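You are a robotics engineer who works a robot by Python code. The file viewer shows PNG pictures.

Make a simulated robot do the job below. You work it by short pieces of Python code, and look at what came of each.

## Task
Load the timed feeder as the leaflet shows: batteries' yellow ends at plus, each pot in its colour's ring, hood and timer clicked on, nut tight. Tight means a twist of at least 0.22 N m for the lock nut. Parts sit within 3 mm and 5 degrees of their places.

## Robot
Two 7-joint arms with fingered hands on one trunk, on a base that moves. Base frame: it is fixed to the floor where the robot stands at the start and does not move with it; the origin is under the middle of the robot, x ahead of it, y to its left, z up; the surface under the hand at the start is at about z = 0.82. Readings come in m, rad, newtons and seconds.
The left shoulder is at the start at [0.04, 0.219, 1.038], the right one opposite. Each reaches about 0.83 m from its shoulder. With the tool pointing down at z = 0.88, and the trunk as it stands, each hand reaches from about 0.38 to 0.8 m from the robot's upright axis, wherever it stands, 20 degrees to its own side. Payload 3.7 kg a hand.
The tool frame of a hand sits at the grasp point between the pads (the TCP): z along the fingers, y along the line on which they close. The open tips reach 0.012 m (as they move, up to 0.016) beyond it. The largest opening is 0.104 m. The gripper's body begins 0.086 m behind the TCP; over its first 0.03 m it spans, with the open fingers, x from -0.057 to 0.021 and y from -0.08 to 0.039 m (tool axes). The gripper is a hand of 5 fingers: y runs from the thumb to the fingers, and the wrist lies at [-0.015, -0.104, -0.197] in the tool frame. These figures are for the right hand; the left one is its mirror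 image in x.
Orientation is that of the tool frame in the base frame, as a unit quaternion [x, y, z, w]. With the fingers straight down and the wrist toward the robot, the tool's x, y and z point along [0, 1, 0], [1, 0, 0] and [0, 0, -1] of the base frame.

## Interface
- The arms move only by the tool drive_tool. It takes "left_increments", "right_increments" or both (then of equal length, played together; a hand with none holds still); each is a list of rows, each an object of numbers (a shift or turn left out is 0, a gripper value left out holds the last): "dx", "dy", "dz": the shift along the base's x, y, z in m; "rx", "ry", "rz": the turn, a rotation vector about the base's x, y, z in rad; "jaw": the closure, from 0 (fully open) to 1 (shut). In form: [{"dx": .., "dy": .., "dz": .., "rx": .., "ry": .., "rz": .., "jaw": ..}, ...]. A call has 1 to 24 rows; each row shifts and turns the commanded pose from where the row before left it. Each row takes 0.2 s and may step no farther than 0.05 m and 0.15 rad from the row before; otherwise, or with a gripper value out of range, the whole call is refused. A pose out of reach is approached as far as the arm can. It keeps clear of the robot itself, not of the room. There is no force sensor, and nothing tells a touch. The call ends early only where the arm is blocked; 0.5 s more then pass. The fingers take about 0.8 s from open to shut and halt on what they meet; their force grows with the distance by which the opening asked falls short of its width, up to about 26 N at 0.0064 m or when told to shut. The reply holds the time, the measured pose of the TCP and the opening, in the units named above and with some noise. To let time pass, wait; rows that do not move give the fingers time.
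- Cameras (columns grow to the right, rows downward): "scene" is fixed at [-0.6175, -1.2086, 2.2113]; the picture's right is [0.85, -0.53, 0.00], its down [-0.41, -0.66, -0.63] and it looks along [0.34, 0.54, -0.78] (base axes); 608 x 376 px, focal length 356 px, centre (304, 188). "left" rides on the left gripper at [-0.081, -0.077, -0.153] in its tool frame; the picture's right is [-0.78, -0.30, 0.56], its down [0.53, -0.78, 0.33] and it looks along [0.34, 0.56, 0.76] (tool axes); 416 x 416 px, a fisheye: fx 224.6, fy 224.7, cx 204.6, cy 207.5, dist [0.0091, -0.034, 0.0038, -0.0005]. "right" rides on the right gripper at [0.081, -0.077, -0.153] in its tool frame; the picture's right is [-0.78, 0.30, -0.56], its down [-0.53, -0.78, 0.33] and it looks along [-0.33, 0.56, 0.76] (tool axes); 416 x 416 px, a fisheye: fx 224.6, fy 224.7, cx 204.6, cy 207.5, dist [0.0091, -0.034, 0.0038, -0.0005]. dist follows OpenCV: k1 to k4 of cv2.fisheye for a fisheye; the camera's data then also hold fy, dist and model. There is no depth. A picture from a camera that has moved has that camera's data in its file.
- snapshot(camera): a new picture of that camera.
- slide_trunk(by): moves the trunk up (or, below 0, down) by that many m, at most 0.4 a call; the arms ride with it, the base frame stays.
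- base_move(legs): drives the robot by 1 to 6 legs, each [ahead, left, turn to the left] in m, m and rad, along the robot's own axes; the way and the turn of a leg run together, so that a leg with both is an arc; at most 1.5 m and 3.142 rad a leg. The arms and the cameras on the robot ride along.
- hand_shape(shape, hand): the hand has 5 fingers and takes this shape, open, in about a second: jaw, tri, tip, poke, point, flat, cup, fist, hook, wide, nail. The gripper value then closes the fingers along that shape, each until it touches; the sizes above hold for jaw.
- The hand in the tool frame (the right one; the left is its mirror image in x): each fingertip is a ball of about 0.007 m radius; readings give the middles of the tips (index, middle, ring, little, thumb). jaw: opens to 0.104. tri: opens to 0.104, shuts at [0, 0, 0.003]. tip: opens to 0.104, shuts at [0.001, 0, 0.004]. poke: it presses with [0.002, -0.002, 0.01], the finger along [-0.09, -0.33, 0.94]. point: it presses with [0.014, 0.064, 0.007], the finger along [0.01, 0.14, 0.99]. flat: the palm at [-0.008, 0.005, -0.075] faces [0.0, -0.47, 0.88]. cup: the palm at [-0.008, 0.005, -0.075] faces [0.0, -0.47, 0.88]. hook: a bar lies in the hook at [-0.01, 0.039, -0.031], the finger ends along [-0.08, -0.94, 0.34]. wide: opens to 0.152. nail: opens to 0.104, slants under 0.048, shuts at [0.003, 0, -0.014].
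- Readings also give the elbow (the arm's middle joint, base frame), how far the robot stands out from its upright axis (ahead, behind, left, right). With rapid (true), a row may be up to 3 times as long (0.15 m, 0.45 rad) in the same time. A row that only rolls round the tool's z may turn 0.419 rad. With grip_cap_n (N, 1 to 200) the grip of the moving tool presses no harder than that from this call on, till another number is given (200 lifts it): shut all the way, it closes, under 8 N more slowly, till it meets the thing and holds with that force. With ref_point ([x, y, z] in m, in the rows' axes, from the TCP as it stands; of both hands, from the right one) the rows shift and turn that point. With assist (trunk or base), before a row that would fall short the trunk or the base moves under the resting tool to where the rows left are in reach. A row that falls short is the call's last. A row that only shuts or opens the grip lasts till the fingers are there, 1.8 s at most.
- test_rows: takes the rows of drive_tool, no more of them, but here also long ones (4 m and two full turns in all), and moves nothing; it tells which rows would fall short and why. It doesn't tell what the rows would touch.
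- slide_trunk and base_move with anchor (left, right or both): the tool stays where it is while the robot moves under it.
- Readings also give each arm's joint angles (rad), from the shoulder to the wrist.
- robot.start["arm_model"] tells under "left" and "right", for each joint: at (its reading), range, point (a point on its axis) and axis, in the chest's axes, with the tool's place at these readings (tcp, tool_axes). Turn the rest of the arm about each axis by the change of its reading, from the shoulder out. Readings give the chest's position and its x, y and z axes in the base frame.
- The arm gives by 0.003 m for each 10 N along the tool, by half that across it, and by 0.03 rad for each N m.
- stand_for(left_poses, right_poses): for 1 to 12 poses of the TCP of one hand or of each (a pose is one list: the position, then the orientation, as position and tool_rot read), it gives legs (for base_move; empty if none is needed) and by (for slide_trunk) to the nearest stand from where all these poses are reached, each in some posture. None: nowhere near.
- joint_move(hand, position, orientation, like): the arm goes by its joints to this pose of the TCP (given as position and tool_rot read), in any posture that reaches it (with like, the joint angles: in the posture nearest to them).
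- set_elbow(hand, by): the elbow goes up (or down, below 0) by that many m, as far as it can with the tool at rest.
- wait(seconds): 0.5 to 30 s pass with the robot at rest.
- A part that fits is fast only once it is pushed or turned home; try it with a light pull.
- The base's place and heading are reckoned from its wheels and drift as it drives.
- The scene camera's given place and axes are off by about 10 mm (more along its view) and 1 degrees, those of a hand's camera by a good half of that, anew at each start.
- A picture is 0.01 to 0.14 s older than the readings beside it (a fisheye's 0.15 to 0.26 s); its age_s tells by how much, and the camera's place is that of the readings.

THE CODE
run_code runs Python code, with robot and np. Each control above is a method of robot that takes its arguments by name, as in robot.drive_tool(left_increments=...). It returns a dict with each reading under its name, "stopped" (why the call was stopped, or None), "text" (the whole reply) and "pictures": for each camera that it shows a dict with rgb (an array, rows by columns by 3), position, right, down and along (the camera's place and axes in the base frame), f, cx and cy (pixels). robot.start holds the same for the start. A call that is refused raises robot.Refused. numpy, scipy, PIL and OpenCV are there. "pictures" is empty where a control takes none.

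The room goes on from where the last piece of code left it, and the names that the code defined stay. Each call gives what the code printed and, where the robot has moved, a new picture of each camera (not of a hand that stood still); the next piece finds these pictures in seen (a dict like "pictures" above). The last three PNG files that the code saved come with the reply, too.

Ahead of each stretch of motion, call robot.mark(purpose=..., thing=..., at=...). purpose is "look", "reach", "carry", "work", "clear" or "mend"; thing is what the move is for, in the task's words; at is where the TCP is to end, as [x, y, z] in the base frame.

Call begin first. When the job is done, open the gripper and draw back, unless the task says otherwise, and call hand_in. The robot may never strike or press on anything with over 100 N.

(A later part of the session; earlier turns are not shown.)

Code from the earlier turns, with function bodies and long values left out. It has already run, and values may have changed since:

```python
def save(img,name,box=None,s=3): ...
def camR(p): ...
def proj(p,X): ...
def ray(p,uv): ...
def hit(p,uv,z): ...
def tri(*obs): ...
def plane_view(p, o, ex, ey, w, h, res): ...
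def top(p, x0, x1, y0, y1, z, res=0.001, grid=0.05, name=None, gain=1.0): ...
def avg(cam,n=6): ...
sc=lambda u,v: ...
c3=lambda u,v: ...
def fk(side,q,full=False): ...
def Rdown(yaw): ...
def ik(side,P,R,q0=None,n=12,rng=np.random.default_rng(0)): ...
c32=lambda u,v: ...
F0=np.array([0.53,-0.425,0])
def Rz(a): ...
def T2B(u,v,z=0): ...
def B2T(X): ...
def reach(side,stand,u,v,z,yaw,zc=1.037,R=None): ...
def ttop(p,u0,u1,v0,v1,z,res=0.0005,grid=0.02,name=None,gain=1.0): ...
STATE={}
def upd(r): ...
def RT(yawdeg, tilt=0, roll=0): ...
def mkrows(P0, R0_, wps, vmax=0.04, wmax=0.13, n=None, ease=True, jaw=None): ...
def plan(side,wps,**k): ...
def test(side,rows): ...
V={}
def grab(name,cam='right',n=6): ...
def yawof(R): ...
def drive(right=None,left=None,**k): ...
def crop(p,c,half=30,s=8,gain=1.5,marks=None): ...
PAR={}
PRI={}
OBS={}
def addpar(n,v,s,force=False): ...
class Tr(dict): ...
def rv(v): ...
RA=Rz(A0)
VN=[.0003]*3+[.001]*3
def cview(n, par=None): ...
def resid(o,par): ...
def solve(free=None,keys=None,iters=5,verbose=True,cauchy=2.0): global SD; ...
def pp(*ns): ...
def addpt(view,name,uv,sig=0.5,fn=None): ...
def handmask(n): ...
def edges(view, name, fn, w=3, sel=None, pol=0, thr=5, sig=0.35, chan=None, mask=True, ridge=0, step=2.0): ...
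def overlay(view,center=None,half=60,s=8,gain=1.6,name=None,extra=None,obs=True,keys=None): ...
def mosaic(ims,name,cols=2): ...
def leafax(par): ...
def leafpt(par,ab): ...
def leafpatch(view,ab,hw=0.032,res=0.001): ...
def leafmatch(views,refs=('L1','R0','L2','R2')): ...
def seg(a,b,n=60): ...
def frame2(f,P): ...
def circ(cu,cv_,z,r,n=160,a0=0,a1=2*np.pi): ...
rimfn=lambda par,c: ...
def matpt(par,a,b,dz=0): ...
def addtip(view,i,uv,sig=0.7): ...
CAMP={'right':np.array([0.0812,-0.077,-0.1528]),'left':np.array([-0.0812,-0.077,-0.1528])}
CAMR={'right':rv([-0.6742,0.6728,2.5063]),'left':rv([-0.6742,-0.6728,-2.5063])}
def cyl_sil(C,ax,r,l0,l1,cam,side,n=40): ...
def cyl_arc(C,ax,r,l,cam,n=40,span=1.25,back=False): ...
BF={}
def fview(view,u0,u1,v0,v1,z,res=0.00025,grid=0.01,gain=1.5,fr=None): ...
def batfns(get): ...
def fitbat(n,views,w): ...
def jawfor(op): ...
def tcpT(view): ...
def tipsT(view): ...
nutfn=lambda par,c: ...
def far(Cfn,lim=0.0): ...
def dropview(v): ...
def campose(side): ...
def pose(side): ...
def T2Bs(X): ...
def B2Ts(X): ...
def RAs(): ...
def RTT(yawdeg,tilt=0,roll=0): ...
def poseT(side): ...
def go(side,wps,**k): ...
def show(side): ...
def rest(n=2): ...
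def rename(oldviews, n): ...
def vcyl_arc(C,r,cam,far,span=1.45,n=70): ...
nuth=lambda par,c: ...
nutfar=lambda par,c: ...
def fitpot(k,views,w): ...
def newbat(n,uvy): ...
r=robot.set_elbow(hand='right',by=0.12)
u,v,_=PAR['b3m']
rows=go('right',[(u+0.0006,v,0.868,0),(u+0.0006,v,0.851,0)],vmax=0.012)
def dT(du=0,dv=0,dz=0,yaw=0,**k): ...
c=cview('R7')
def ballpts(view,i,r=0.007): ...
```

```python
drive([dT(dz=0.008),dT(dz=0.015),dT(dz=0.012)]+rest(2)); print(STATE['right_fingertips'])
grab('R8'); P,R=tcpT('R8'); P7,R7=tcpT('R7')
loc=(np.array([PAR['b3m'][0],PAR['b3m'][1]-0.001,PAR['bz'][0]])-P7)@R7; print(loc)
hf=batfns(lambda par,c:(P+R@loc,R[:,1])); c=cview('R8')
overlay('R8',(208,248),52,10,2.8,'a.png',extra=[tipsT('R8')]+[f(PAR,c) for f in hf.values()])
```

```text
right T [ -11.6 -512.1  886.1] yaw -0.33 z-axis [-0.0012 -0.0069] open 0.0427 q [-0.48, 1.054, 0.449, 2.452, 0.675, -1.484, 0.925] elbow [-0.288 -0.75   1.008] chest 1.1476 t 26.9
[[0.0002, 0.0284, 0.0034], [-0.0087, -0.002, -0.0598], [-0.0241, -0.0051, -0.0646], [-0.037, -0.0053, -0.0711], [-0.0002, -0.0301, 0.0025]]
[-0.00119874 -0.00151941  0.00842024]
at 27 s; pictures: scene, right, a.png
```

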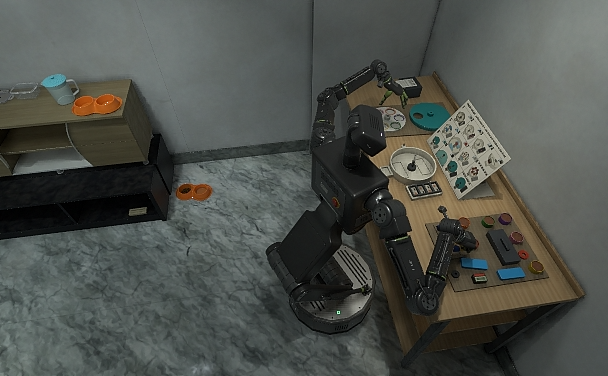

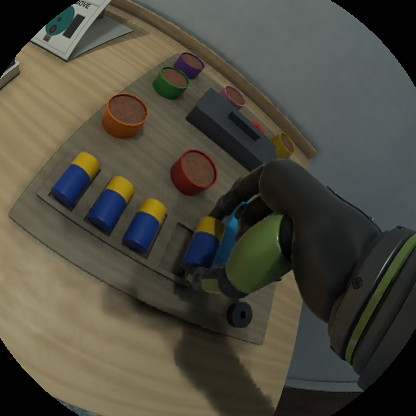

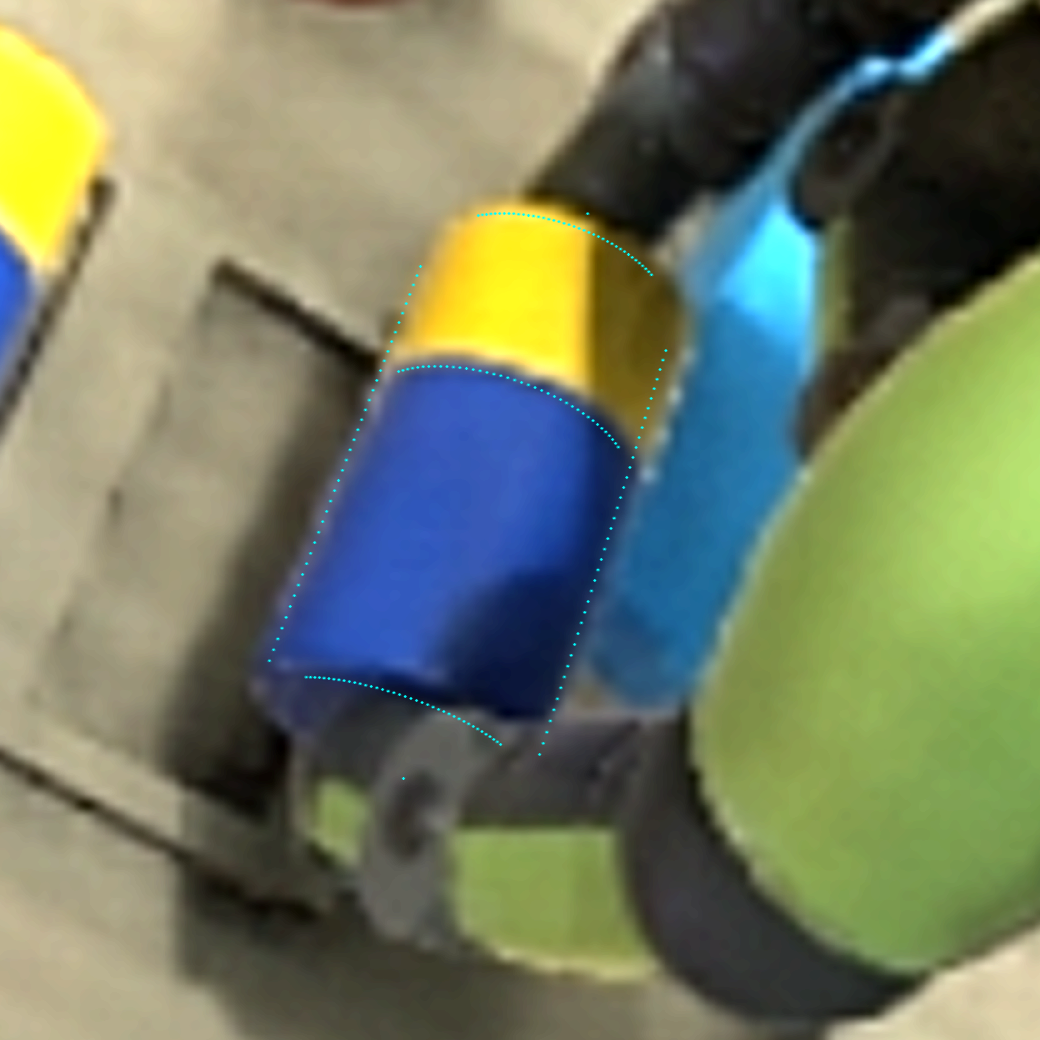

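```python
PAR['fd'][2]=np.radians(3.0)
S1c=frame2(PAR['fd'],[0.054,-0.155,0]); print(S1c)
robot.mark(purpose="carry",thing="battery",at=list(T2B(S1c[0],S1c[1],0.866)))
rows=go('right',[(0.005,-0.40,0.91,30),(S1c[0]-0.004,S1c[1]-0.04,0.905,85),(S1c[0],S1c[1],0.888,94)])
t=test('right',rows)
if t['every row is in reach'] is not False and 'every row is in reach' in t['text']:
    drive(rows+rest(2)); print(STATE['right_fingertips'])
    grab('R9'); c=cview('R9')
    overlay('R9',None,name='a.png',gain=1.5,obs=False,extra=[rimfn(PAR,c)])
    mosaic([fview('R9',-0.1,0.1,-0.22,-0.1,z,gain=1.8) for z in (0.841,0.855)],'b.png',2)
```

```text
[ 0.04253388 -0.15534248  0.        ]
15 every row is in reach
right fingertips at the last pose, as now bent (base frame): [[0.521, -0.557, 0.884], [0.52, -0.59, 0.947], [0.535, -0.598, 0.953], [0.546, -0.601, 0.959], [0.503, -0.613, 0.885]]
right T [  41.9 -155.8  888.4] yaw 94.30 z-axis [-0.0068  0.0035] open 0.042 q [0.923, 0.457, -0.749, 1.541, 1.26, -1.403, -0.511] elbow [-0.077 -0.497  0.98 ] chest 1.1476 t 30.5
[[-0.0008, 0.028, 0.0043], [-0.0087, -0.002, -0.0598], [-0.0241, -0.0051, -0.0646], [-0.037, -0.0053, -0.0711], [-0.0009, -0.0295, 0.0031]]
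at 31 s; pictures: scene, right, a.png, b.png
```

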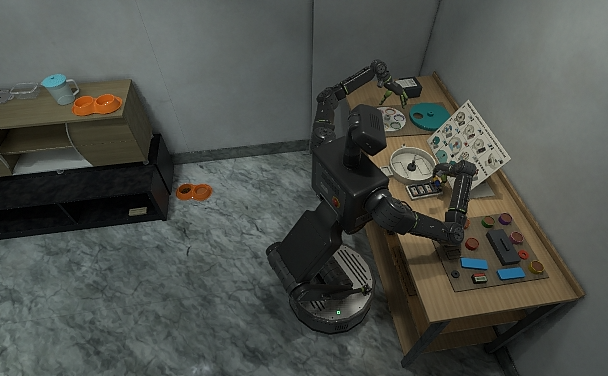

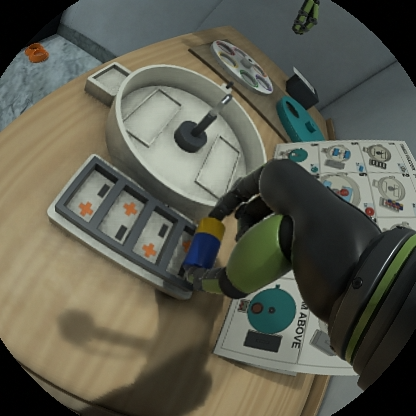

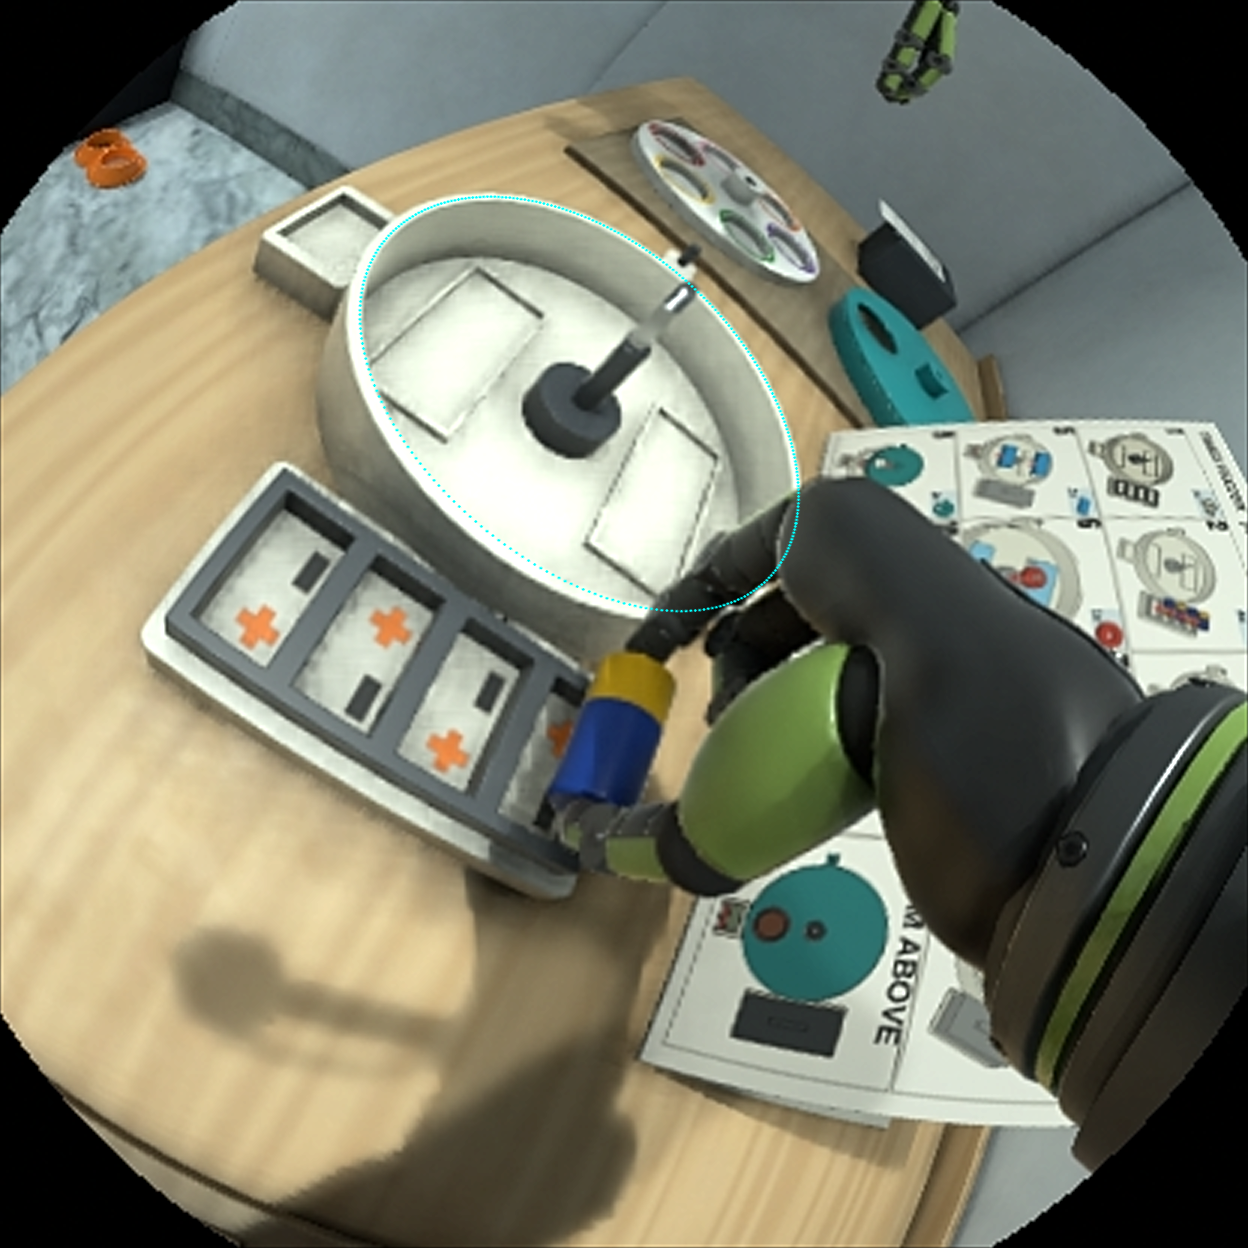

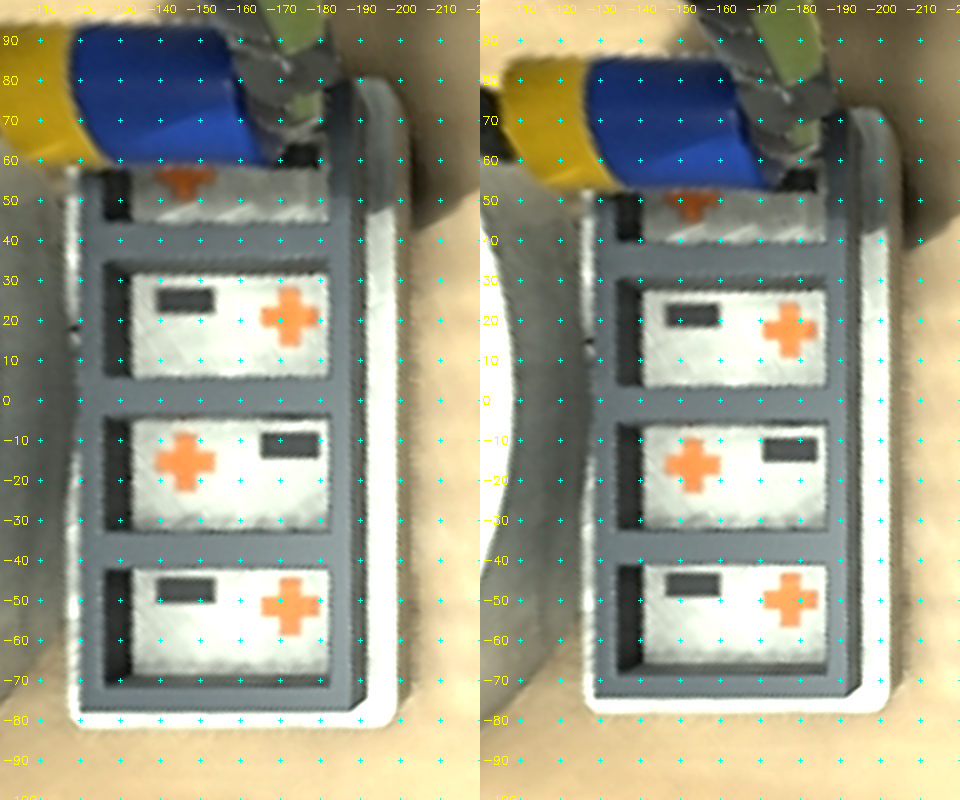

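```python
addpar('hold',[-0.157,0.036,0.0268,0.0135,0.853,0.840],[.01,.002,.003,.002,.01,.01])  # v centre, pitch, half length, half width, z top, z floor
def slotfn(i,side,top=None):
    def f(par,c):
        h=par['hold']; uc=(1.5-i)*h[1]; n=np.array([(1,0),(-1,0),(0,1),(0,-1)][side],float)
        mid=np.array([uc+n[0]*h[3],h[0]+n[1]*h[2],h[4]]); t=np.array([abs(n[1])*h[3]*0.5,abs(n[0])*h[2]*0.55,0])
        nw=rv([0,0,par['fd'][2]])@np.r_[n,0]
        occl=(c['position']-frame2(par['fd'],mid))@nw>0
        if not occl and not top: mid[2]=h[5]
        return frame2(par['fd'],seg(mid-t,mid+t,30))
    return f
def fitholder(v,w,slots=range(4),tops=False):
    for i in slots:
        for s in range(4):
            edges(v,'slot%d%d'%(i,s),slotfn(i,s),w=w,thr=14,step=1.5)
            if tops and s in tops: edges(v,'slott%d%d'%(i,s),slotfn(i,s,True),w=min(w,1.5),thr=4,step=1.5)
for k in [k for k in OBS if k[1].startswith('plus')]: OBS.pop(k)
PAR['hold'][0]=-0.158
for w in (3,2,1.5):
    leafmatch(['R9']); edges('R9','rim',rimfn,w=w+1,ridge=1,thr=8)
    fitholder('R9',w,[1,2,3],tops=[2] if w<2 else False); fitholder('L1',min(w,2)); fitholder('R1',min(w,2)); fitholder('R2',min(w,2))
    solve()
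pp('cam_right','cam_left','stand0','bz','mat','fd','rim','hold','sptop',*['vn_'+v for v in V if v[0]!='S' and 'vn_'+v in SD])
mosaic([overlay('R9',(135,190),110,3,1.6),overlay('L1',(310,265),66,5,1.3),overlay('R1',(40,115),41,8,1.9),overlay('R2',(140,80),41,8,1.6)],'a.png')
```

```text
n 3281 median|r| 0.32 out 0.024
n 3298 median|r| 0.33 out 0.02
n 3314 median|r| 0.33 out 0.015
cam_right [-3.1  5.6 -6.8  5.3  5.7 -5.1] +- [0.4 0.4 0.7 1.  0.8 1. ]
cam_left [ 2.2 -2.8  3.  -4.9  2.  10.4] +- [0.8 0.8 0.8 1.9 1.9 1.5]
stand0 [ 4.9 -5.8 -2.8] +- [0.8 0.8 1.7]
bz [844.4] +- [0.8]
mat [ -74.1 -353.3   -3.4  326.9  410.   828. ] +- [ 0.3  7.1  1.2 12.2 20.   1.6]
fd [-20.8  -8.2  60.1] +- [0.6 0.6 1.5]
rim [113.  871.4] +- [0.2 0.8]
hold [-154.6   35.9   26.    13.4  855.   842.6] +- [0.3 0.1 0.1 0.  0.8 0.9]
sptop [-20.8  -9.  925.1] +- [1.1 1.2 1.7]
vn_R0 [-0.4  0.3  0.3 -2.4 -2.3 -0.4] +- [0.3 0.3 0.3 0.8 0.8 0.9]
vn_L0 [-0.1 -0.2  0.   0.3 -0.4 -0.9] +- [0.3 0.3 0.3 0.9 0.9 0.9]
vn_R1 [ 0.5  0.4  0.3 -1.1  1.1 -0. ] +- [0.2 0.2 0.2 0.7 0.7 0.6]
vn_L1 [ 0.1  0.2  0.  -0.3  0.4  1. ] +- [0.3 0.3 0.3 0.9 0.9 0.9]
vn_R2 [-0.4  0.3  0.4  0.9  2.2  0.3] +- [0.3 0.3 0.3 0.8 1.  0.6]
vn_L2 [ 2.8 -4.1 -2.3 -4.4 -0.7 -0.5] +- [1.3 1.2 0.8 2.5 2.6 1.7]
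vn_R3b [-0.2 -0.  -0.6  0.6  1.8  1. ] +- [0.2 0.2 0.2 0.6 0.6 0.6]
vn_R4 [-0.2  0.1 -0.1  0.4  0.7  0.8] +- [0.2 0.2 0.2 0.7 0.6 0.6]
vn_R5 [ 0.3 -0.   0.2  0.6  1.5 -1. ] +- [0.2 0.2 0.2 0.6 0.6 0.6]
vn_R6 [-0.4 -0.5 -0.3  1.9 -1.   0.3] +- [0.3 0.3 0.2 0.8 0.9 0.7]
vn_R9 [ 0.4 -0.3  0.1 -0.  -1.7 -0.7] +- [0.3 0.3 0.3 0.8 0.7 0.7]
at 31 s; pictures: a.png
```

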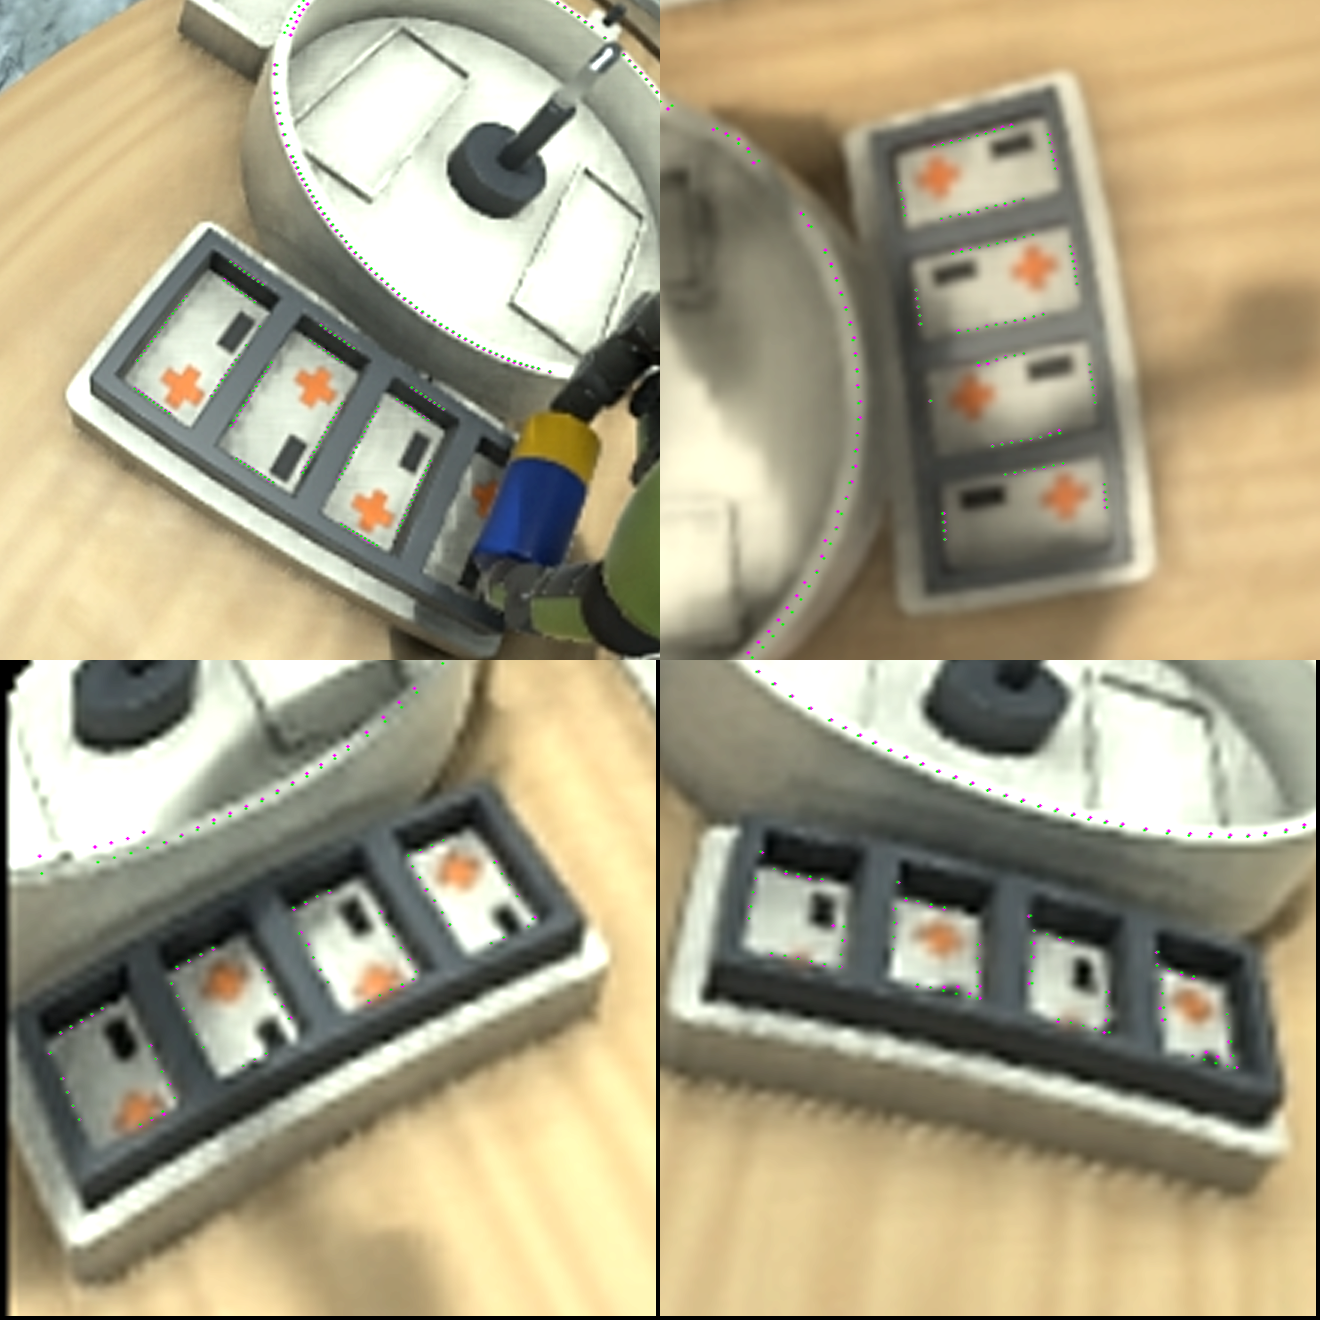

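```python
def toolT(view,par):
    p=V[view]; Rt=camR(p)@CAMR[p['cam']].T; Pt=p['position']-Rt@CAMP[p['cam']]
    # ride with the per-view correction
    vn=par['vn_'+view]; Rc=camR(p); dR=Rc@rv(vn[3:])@Rc.T; Pt=p['position']+Rc@vn[:3]+dR@(Pt-p['position']); Rt=dR@Rt
    s=par['stand%d'%p['stand']]; Rs=rv([0,0,s[2]])
    return Rs@((Pt-F0)@RA)+np.array([s[0],s[1],0]),Rs@RA.T@Rt
def heldbat(n,view,loc,sig=(.003,.002,.0008,.05,.02)):
    addpar(n,list(loc)+[0,0],sig,force=True); cview(view)
    def get(par,c):
        P,R=toolT(view,par); h=par[n]; ax=np.array([h[3],1,h[4]]); return P+R@h[:3],R@(ax/np.linalg.norm(ax))
    BF[n]=batfns(get)
    for w in (3,2,1.5):
        for k,f in BF[n].items():
            if k in('s1','s2'): edges(view,n+k,f,w=w,chan=[-1,0,1],thr=8,step=1.5,mask=False,sel=np.arange(40)>6)
            elif k=='ring': edges(view,n+k,f,w=w,thr=5,step=1.5,mask=False)
            elif k=='ey': edges(view,n+k,f,w=w,thr=5,step=1.5,mask=False)
        solve(free=lambda m:m==n,verbose=False)
    pp(n); return get
zloc=tcpT('R7')[0][2]-PAR['bz'][0]; print(zloc)
g=heldbat('hb1','R9',[-0.001,-0.001,zloc])
C,ax=g(PAR,None); print(C,ax,np.degrees(np.arctan2(ax[1],ax[0])))
def tofd(X): return (np.asarray(X)-np.r_[PAR['fd'][:2],0])@rv([0,0,PAR['fd'][2]])
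print(tofd(C),tofd(tipsT('R9')[[0,4]]), toolT('R9',PAR)[0],tcpT('R9')[0])
c=cview('R9')
overlay('R9',(200,248),45,10,2.2,'a.png',extra=[tipsT('R9'),BF['hb1']['eb'](PAR,c)])
```

```text
0.007109327821313904
hb1 [ -1.9  -1.4   6.  -22.   12.8] +- [ 0.3  0.4  0.6  8.3 10.6]
[ 0.04365328 -0.1567604   0.88243294] [-0.05408917  0.99826765 -0.01014475] 93.10142622069637
[ 0.05538873 -0.15212555  0.88243294] [[ 0.05400676 -0.12306924  0.88418418]
 [ 0.05496806 -0.18056145  0.88515335]] [ 0.04173922 -0.15550995  0.88843455] [ 0.04185649 -0.15583388  0.88837729]
at 31 s; pictures: a.png
```

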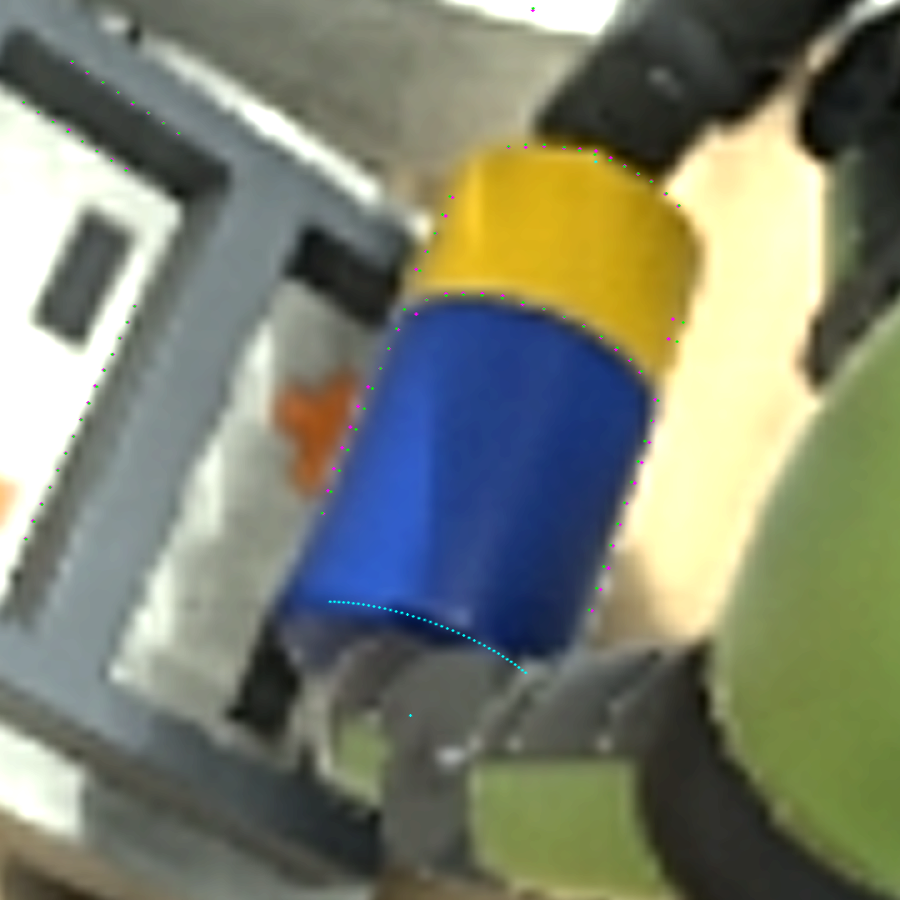

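```python
def slotC(i): h=PAR['hold']; return frame2(PAR['fd'],[(1.5-i)*h[1],h[0],0])
def heldpos(n,side='right'):
    P,R=poseT(side); return P+R@PAR[n][:3]
def place_err(n,target): 
    e=target-heldpos(n); return e
tg=slotC(0); tg[2]=0.870
e=place_err('hb1',tg)+np.array([0.0001,-0.0003,0]); print(e)
drive([dT(*(e*0.6),yaw=0.2),dT(*(e*0.4))]+rest(2))
print(tofd(heldpos('hb1')))
grab('R10'); c=cview('R10')
g=heldbat('hb1b','R10',PAR['hb1'][:3]); fitholder('R10',2,[1,2,3],tops=[2]); solve(free=lambda n:n in('vn_R10','hb1b'),verbose=False); pp('vn_R10'); C,ax=g(PAR,None); print(tofd(C),np.degrees(np.arctan2(ax[1],ax[0])-PAR['fd'][2]))
def slotrect(i,z=None):
    h=PAR['hold']; uc=(1.5-i)*h[1]; z=h[4] if z is None else z
    P=[(uc+a*h[3],h[0]+b*h[2],z) for a,b in((1,1),(1,-1),(-1,-1),(-1,1),(1,1))]
    return frame2(PAR['fd'],np.concatenate([seg(P[k],P[k+1],25) for k in range(4)]))
overlay('R10',(190,240),55,9,1.8,'a.png',extra=[tipsT('R10'),slotrect(0)])
```

```text
[-0.00142981 -0.00251356 -0.01237958]
right T [  43.5 -158.6  873.9] yaw 94.16 z-axis [-0.0089  0.0025] open 0.0419 q [0.899, 0.463, -0.752, 1.536, 1.253, -1.382, -0.531] elbow [-0.078 -0.499  0.977] chest 1.1476 t 31.6
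[ 0.05693911 -0.1553147   0.8679397 ]
hb1b [ -1.9  -1.6   5.9 -10.1   1.9] +- [ 0.3  0.4  0.6  8.3 10.7]
vn_R10 [ 0.  -1.1 -0.8  2.8 -0.6 -0. ] +- [0.2 0.2 0.2 0.8 0.8 0.8]
[ 0.05585276 -0.15463592  0.8690585 ] 90.23253140662163
at 32 s; pictures: scene, right, a.png
```

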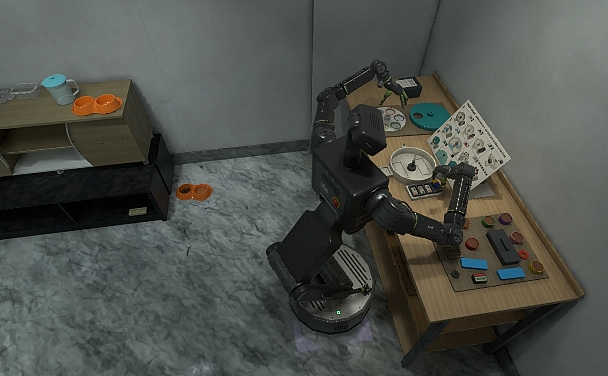

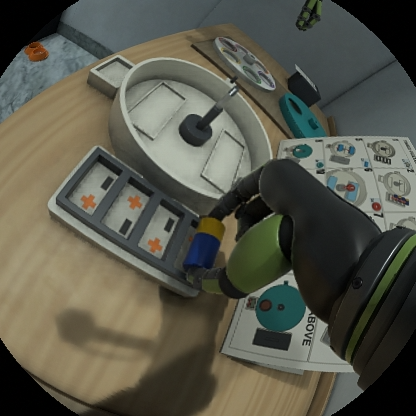

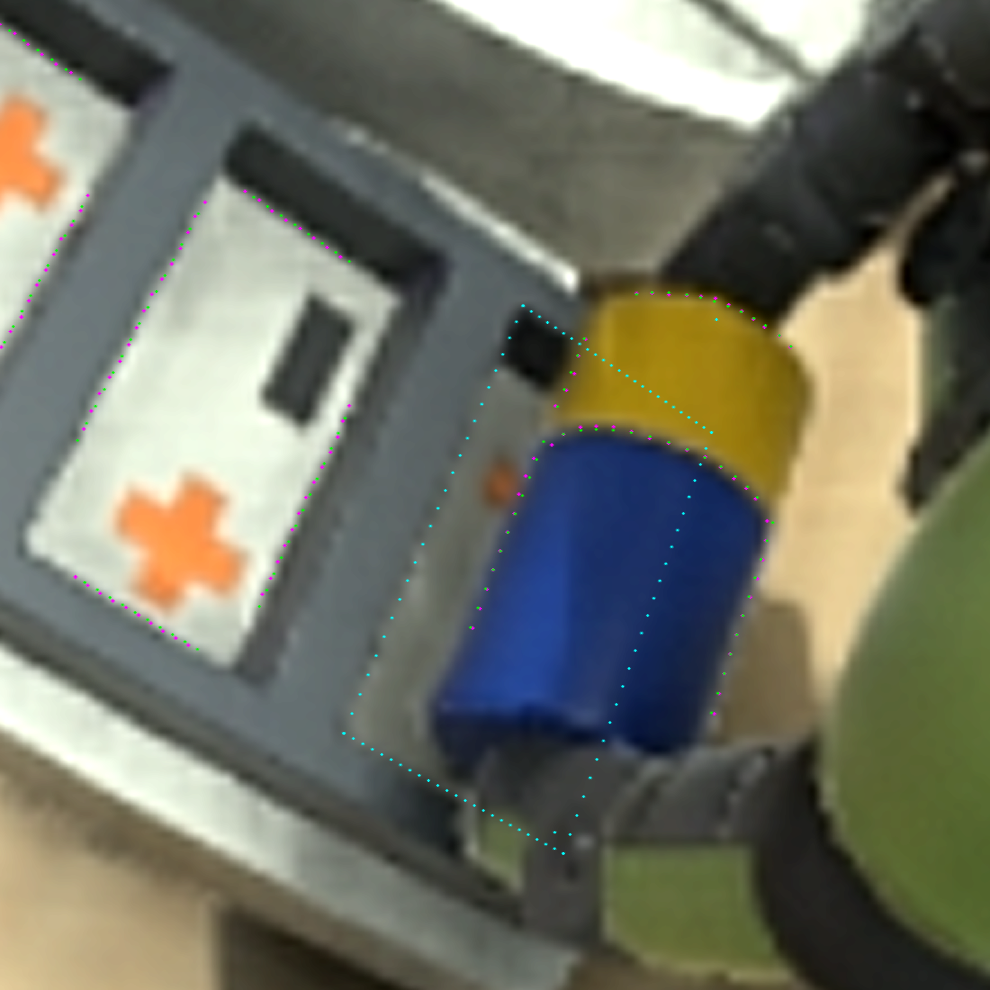

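```python
drive([dT(-0.0025,0,-0.003),dT(-0.0005,0,-0.0045)]+rest(2))
print(tofd(heldpos('hb1b')))
grab('R11'); c=cview('R11')
g=heldbat('hb1c','R11',PAR['hb1'][:3]); fitholder('R11',2,[1,2,3],tops=[2]); solve(free=lambda n:n in('vn_R11','hb1c'),verbose=False); pp('vn_R11'); C,ax=g(PAR,None); print(tofd(C),np.degrees(np.arctan2(ax[1],ax[0])-PAR['fd'][2]))
overlay('R11',(190,240),55,9,1.8,'a.png',extra=[tipsT('R11'),slotrect(0)])
```

```text
right T [  38.7 -157.3  866.4] yaw 94.15 z-axis [-0.0077  0.0029] open 0.0427 q [0.881, 0.463, -0.757, 1.545, 1.243, -1.368, -0.529] elbow [-0.083 -0.502  0.974] chest 1.1476 t 32.5
[ 0.05235423 -0.15389872  0.86041332]
hb1c [ -1.7  -1.    6.4 -10.5   7.7] +- [ 0.3  0.4  0.6  7.7 11.2]
vn_R11 [ 0.4 -0.3 -1.   1.4  0.2 -0.3] +- [0.2 0.2 0.2 0.8 0.8 0.8]
[ 0.05185396 -0.15330155  0.86108787] 90.16455555484525
at 33 s; pictures: scene, right, a.png
```

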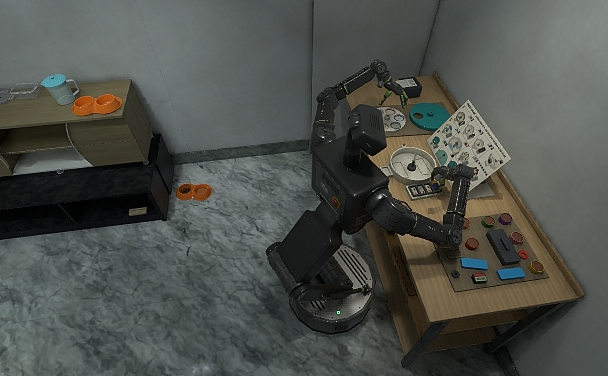

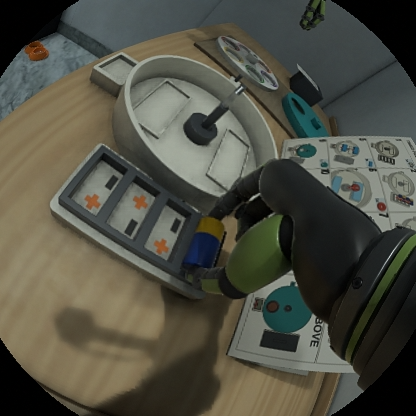

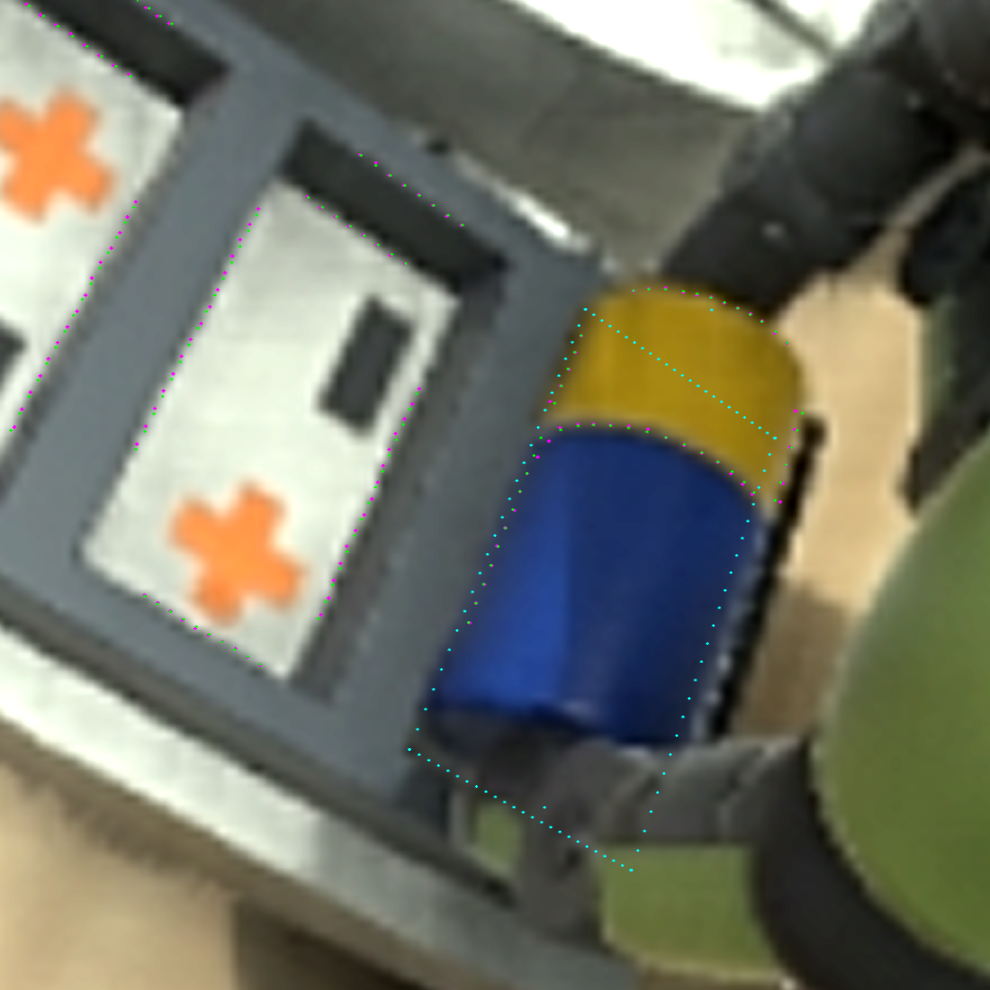

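```python
grab('L3','left')
robot.mark(purpose="clear",thing="battery",at=list(T2B(0.039,-0.157,0.90)))
drive([{'jaw':jawfor(0.054)}]+rest(2)); print(STATE['right_fingertips'])
grab('R12'); grab('L4','left')
PAR['vn_R12']=PAR['vn_R11'].copy(); PRI['vn_R12']=(np.zeros(6),np.array(VN))
h=PAR['hold']
def seated(i,sg): return batfns(lambda par,c:(slotC(i)+[0,0,par['hold'][5]+0.0125],sg*rv([0,0,par['fd'][2]])@np.array([0,1,0])))
c=cview('R12')
mosaic([overlay('R12',(205,225),55,6,2.4,extra=[tipsT('R12'),slotrect(0)]+[f(PAR,c) for f in seated(0,1).values()]),overlay('L4',tipsT('R12')[0],41,8,2.0,extra=[tipsT('R12')])],'a.png')
```

```text
right T [  38.6 -157.3  866.4] yaw 94.16 z-axis [-0.008   0.0029] open 0.0538 q [0.881, 0.463, -0.757, 1.545, 1.243, -1.368, -0.529] elbow [-0.078 -0.501  0.973] chest 1.1476 t 33.9
[[-0.0003, 0.0338, 0.0038], [-0.0094, -0.0035, -0.0487], [-0.0247, -0.0071, -0.0584], [-0.0369, -0.0066, -0.0651], [-0.0002, -0.0349, 0.0035]]
at 34 s; pictures: scene, right, a.png
```

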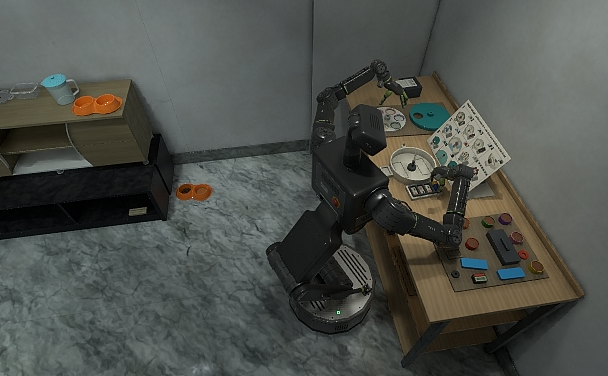

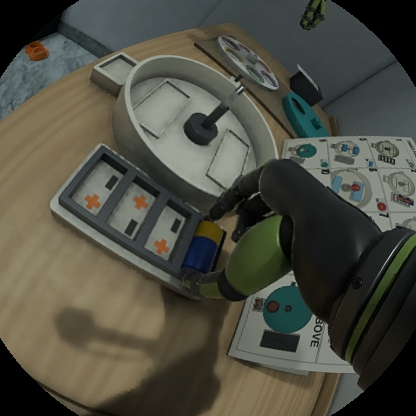

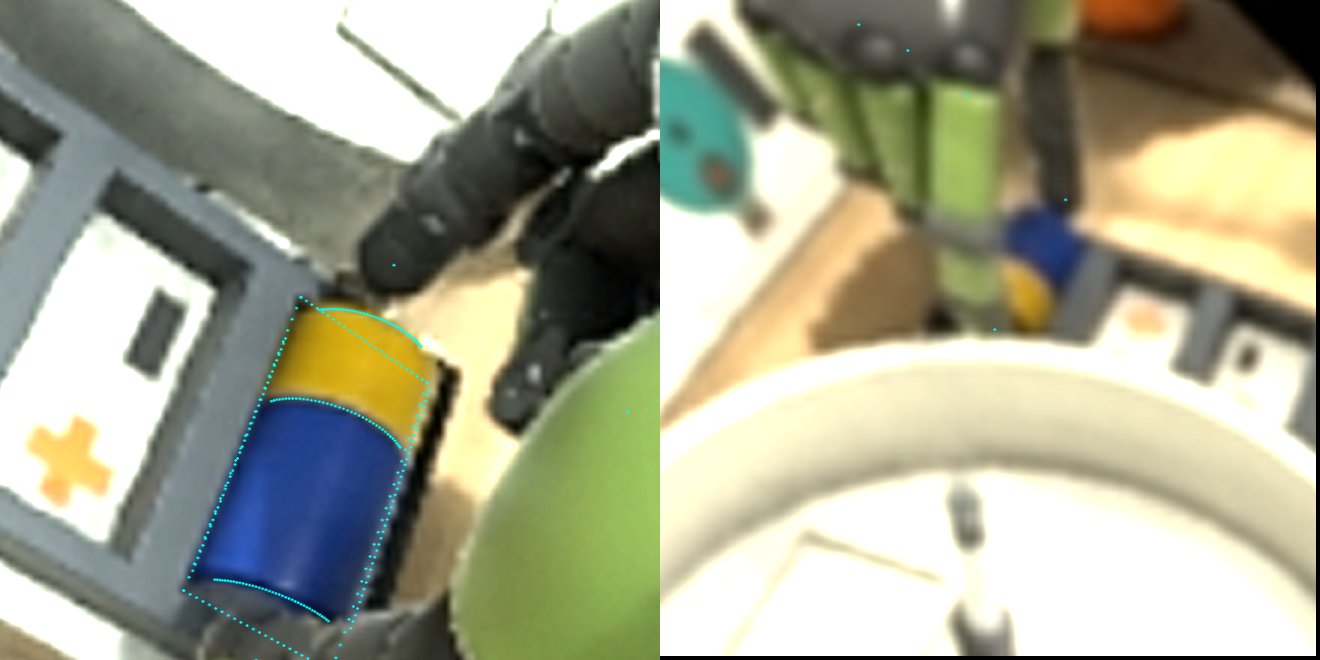

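```python
P,R=poseT('right'); u,v,_=PAR['b2m']
robot.mark(purpose="reach",thing="battery",at=list(T2B(u,v,0.851)))
rows=go('right',[(P[0],P[1]-0.002,0.893,94),(0.02,-0.30,0.905,135),(u,v+0.01,0.895,176),(u,v,0.875,180)],jaw={3:jawfor(0.062)})
rows2=mkrows(T2B(u,v,0.875),RT(180),[(T2B(u,v,0.851),RT(180))],ease=False)
t=test('right',rows+rows2)
if 'every row is in reach' in t['text']:
    drive(rows+rest(2)); grab('R13'); c=cview('R13')
    overlay('R13',(195,235),70,7,1.9,'a.png',extra=[tipsT('R13')]+[f(PAR,c) for n in ('b0','b1','b2m') for f in BF[n].values()])
```

```text
15 every row is in reach
right fingertips at the last pose, as now bent (base frame): [[0.315, -0.837, 0.849], [0.353, -0.843, 0.901], [0.362, -0.829, 0.911], [0.367, -0.818, 0.918], [0.379, -0.863, 0.85]]
right T [ -10.9 -463.9  877.5] yaw -179.80 z-axis [ 0.0017 -0.0016] open 0.0608 q [1.182, 1.101, -1.278, 1.639, 1.918, -1.915, -2.161] elbow [-0.103 -0.667  1.093] chest 1.1474 t 37.3
at 37 s; pictures: scene, right, a.png
```

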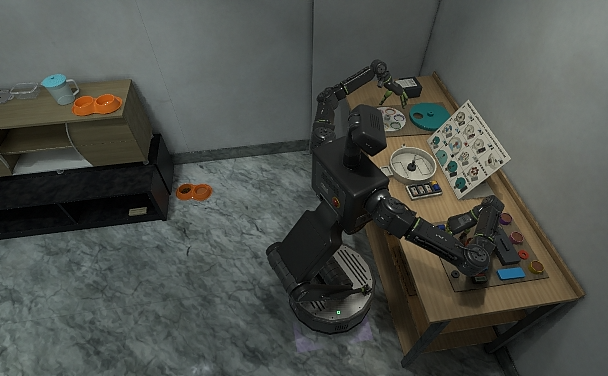

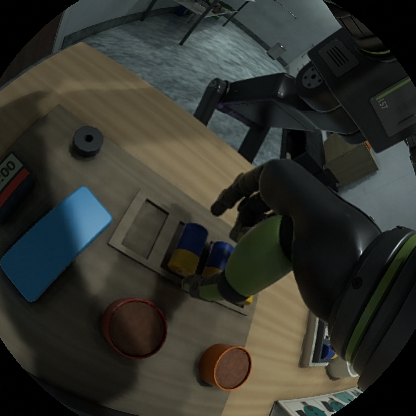

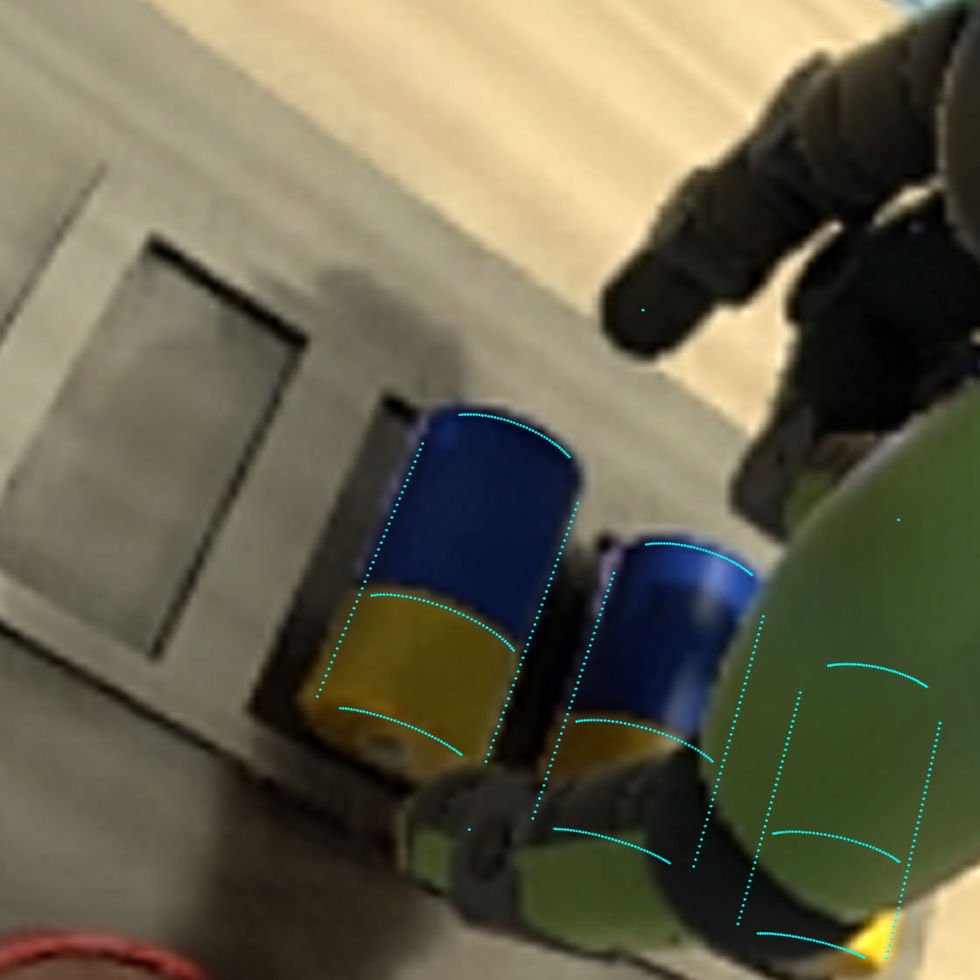

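```python
uv=proj(cview('R13'),PAR['nut0'][:3]); print(uv)
for w in (2,1.5):
    fitbat('b2m',['R13'],w); fitpot('red',['R13'],w); fitpot('orange',['R13'],w)
    edges('R13','nuth',nuth,w=w,thr=5,step=1.5)
    for v in ('R3b','R4','R5','R6','R2'): edges(v,'nuth',nuth,w=w,thr=5,step=1.5)
    for v in ('R10','R11'): leafmatch([v]); edges(v,'rim',rimfn,w=2,ridge=1,thr=8)
    solve()
pp('cam_right','b0','b1','b2m','bz','mat','fd','hold','pdim','nut0','vn_R13','vn_R9','vn_R10','vn_R11')
def pickbat(n,yaw,z):
    u,v,_=PAR[n]
    rows=go('right',[(u,v,z+0.014,yaw),(u,v,z,yaw)],vmax=0.012)
    drive(rows+rest(1))
    P,R=poseT('right'); e=np.array([u,v,z])-P; print('err',e*1000)
    pre=[dT(*e)] if np.abs(e).max()>0.0022 else []
    drive(pre+[{'jaw':1.0}]+rest(1),grip_cap_n=15); print(STATE['right_fingertips'])
    return poseT('right')[0][2]-PAR['bz'][0]
zloc=pickbat('b2m',180,PAR['bz'][0]+0.0085); print(zloc)
grab('R14'); c=cview('R14')
overlay('R14',(208,248),52,8,3,'a.png',extra=[tipsT('R14')]+[f(PAR,c) for f in BF['b2m'].values()])
```

```text
[ 87.04305645 140.06455045]
n 4282 median|r| 0.34 out 0.022
n 4289 median|r| 0.34 out 0.021
cam_right [-3.3  5.6 -6.6  3.9  6.6 -4.5] +- [0.3 0.3 0.5 0.7 0.7 0.8]
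b0 [ -10.2 -383.6    2.6] +- [0.2 0.2 3.7]
b1 [ -10.3 -425.5    4.7] +- [0.2 0.2 3.6]
b2m [ -10.5 -463.4   -0.9] +- [0.2 0.2 3.8]
bz [844.3] +- [0.5]
mat [ -73.8 -358.6   -4.8  324.7  410.   826.8] +- [ 0.3  7.7  0.9 12.6 20.   1.5]
fd [-19.9  -8.6  58.4] +- [0.4 0.4 1.1]
hold [-154.4   35.8   26.    13.3  854.2  841.9] +- [0.3 0.1 0.  0.  0.6 0.6]
pdim [ 24.4  25.  857.5 832.1] +- [0.1 0.1 0.6 0.6]
nut0 [ -48.7 -606.4  846.9   16. ] +- [0.2 0.3 0.6 5. ]
vn_R13 [-0.6  0.4  0.4 -0.4 -0.4  0.2] +- [0.2 0.2 0.2 0.9 0.9 0.8]
vn_R9 [ 0.3  0.1  0.7 -0.6 -1.7 -0.7] +- [0.2 0.2 0.2 0.7 0.7 0.6]
vn_R10 [ 0.1 -0.8 -0.5  1.4 -0.   0.3] +- [0.2 0.2 0.2 0.7 0.7 0.6]
vn_R11 [ 0.4  0.1 -0.6  0.6  0.6  0.2] +- [0.2 0.2 0.2 0.7 0.7 0.6]
right T [ -11.5 -462.1  850.3] yaw -179.82 z-axis [0.0007 0.0001] open 0.0608 q [1.134, 1.082, -1.292, 1.614, 1.88, -1.868, -2.19] elbow [-0.102 -0.663  1.081] chest 1.1474 t 38.4
err [ 1.02734513 -1.32075344  2.51799035]
right T [  -9.9 -464.   853. ] yaw -179.84 z-axis [ 0.0006 -0.0006] open 0.0414 q [1.14, 1.084, -1.288, 1.613, 1.881, -1.874, -2.192] elbow [-0.102 -0.664  1.084] chest 1.1474 t 40.3
[[0.0002, 0.0287, 0.0046], [-0.0088, -0.0031, -0.054], [-0.0237, -0.0073, -0.062], [-0.036, -0.0075, -0.0677], [0.0, -0.0295, 0.0026]]
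0.008726944310664342
at 40 s; pictures: scene, right, a.png
```

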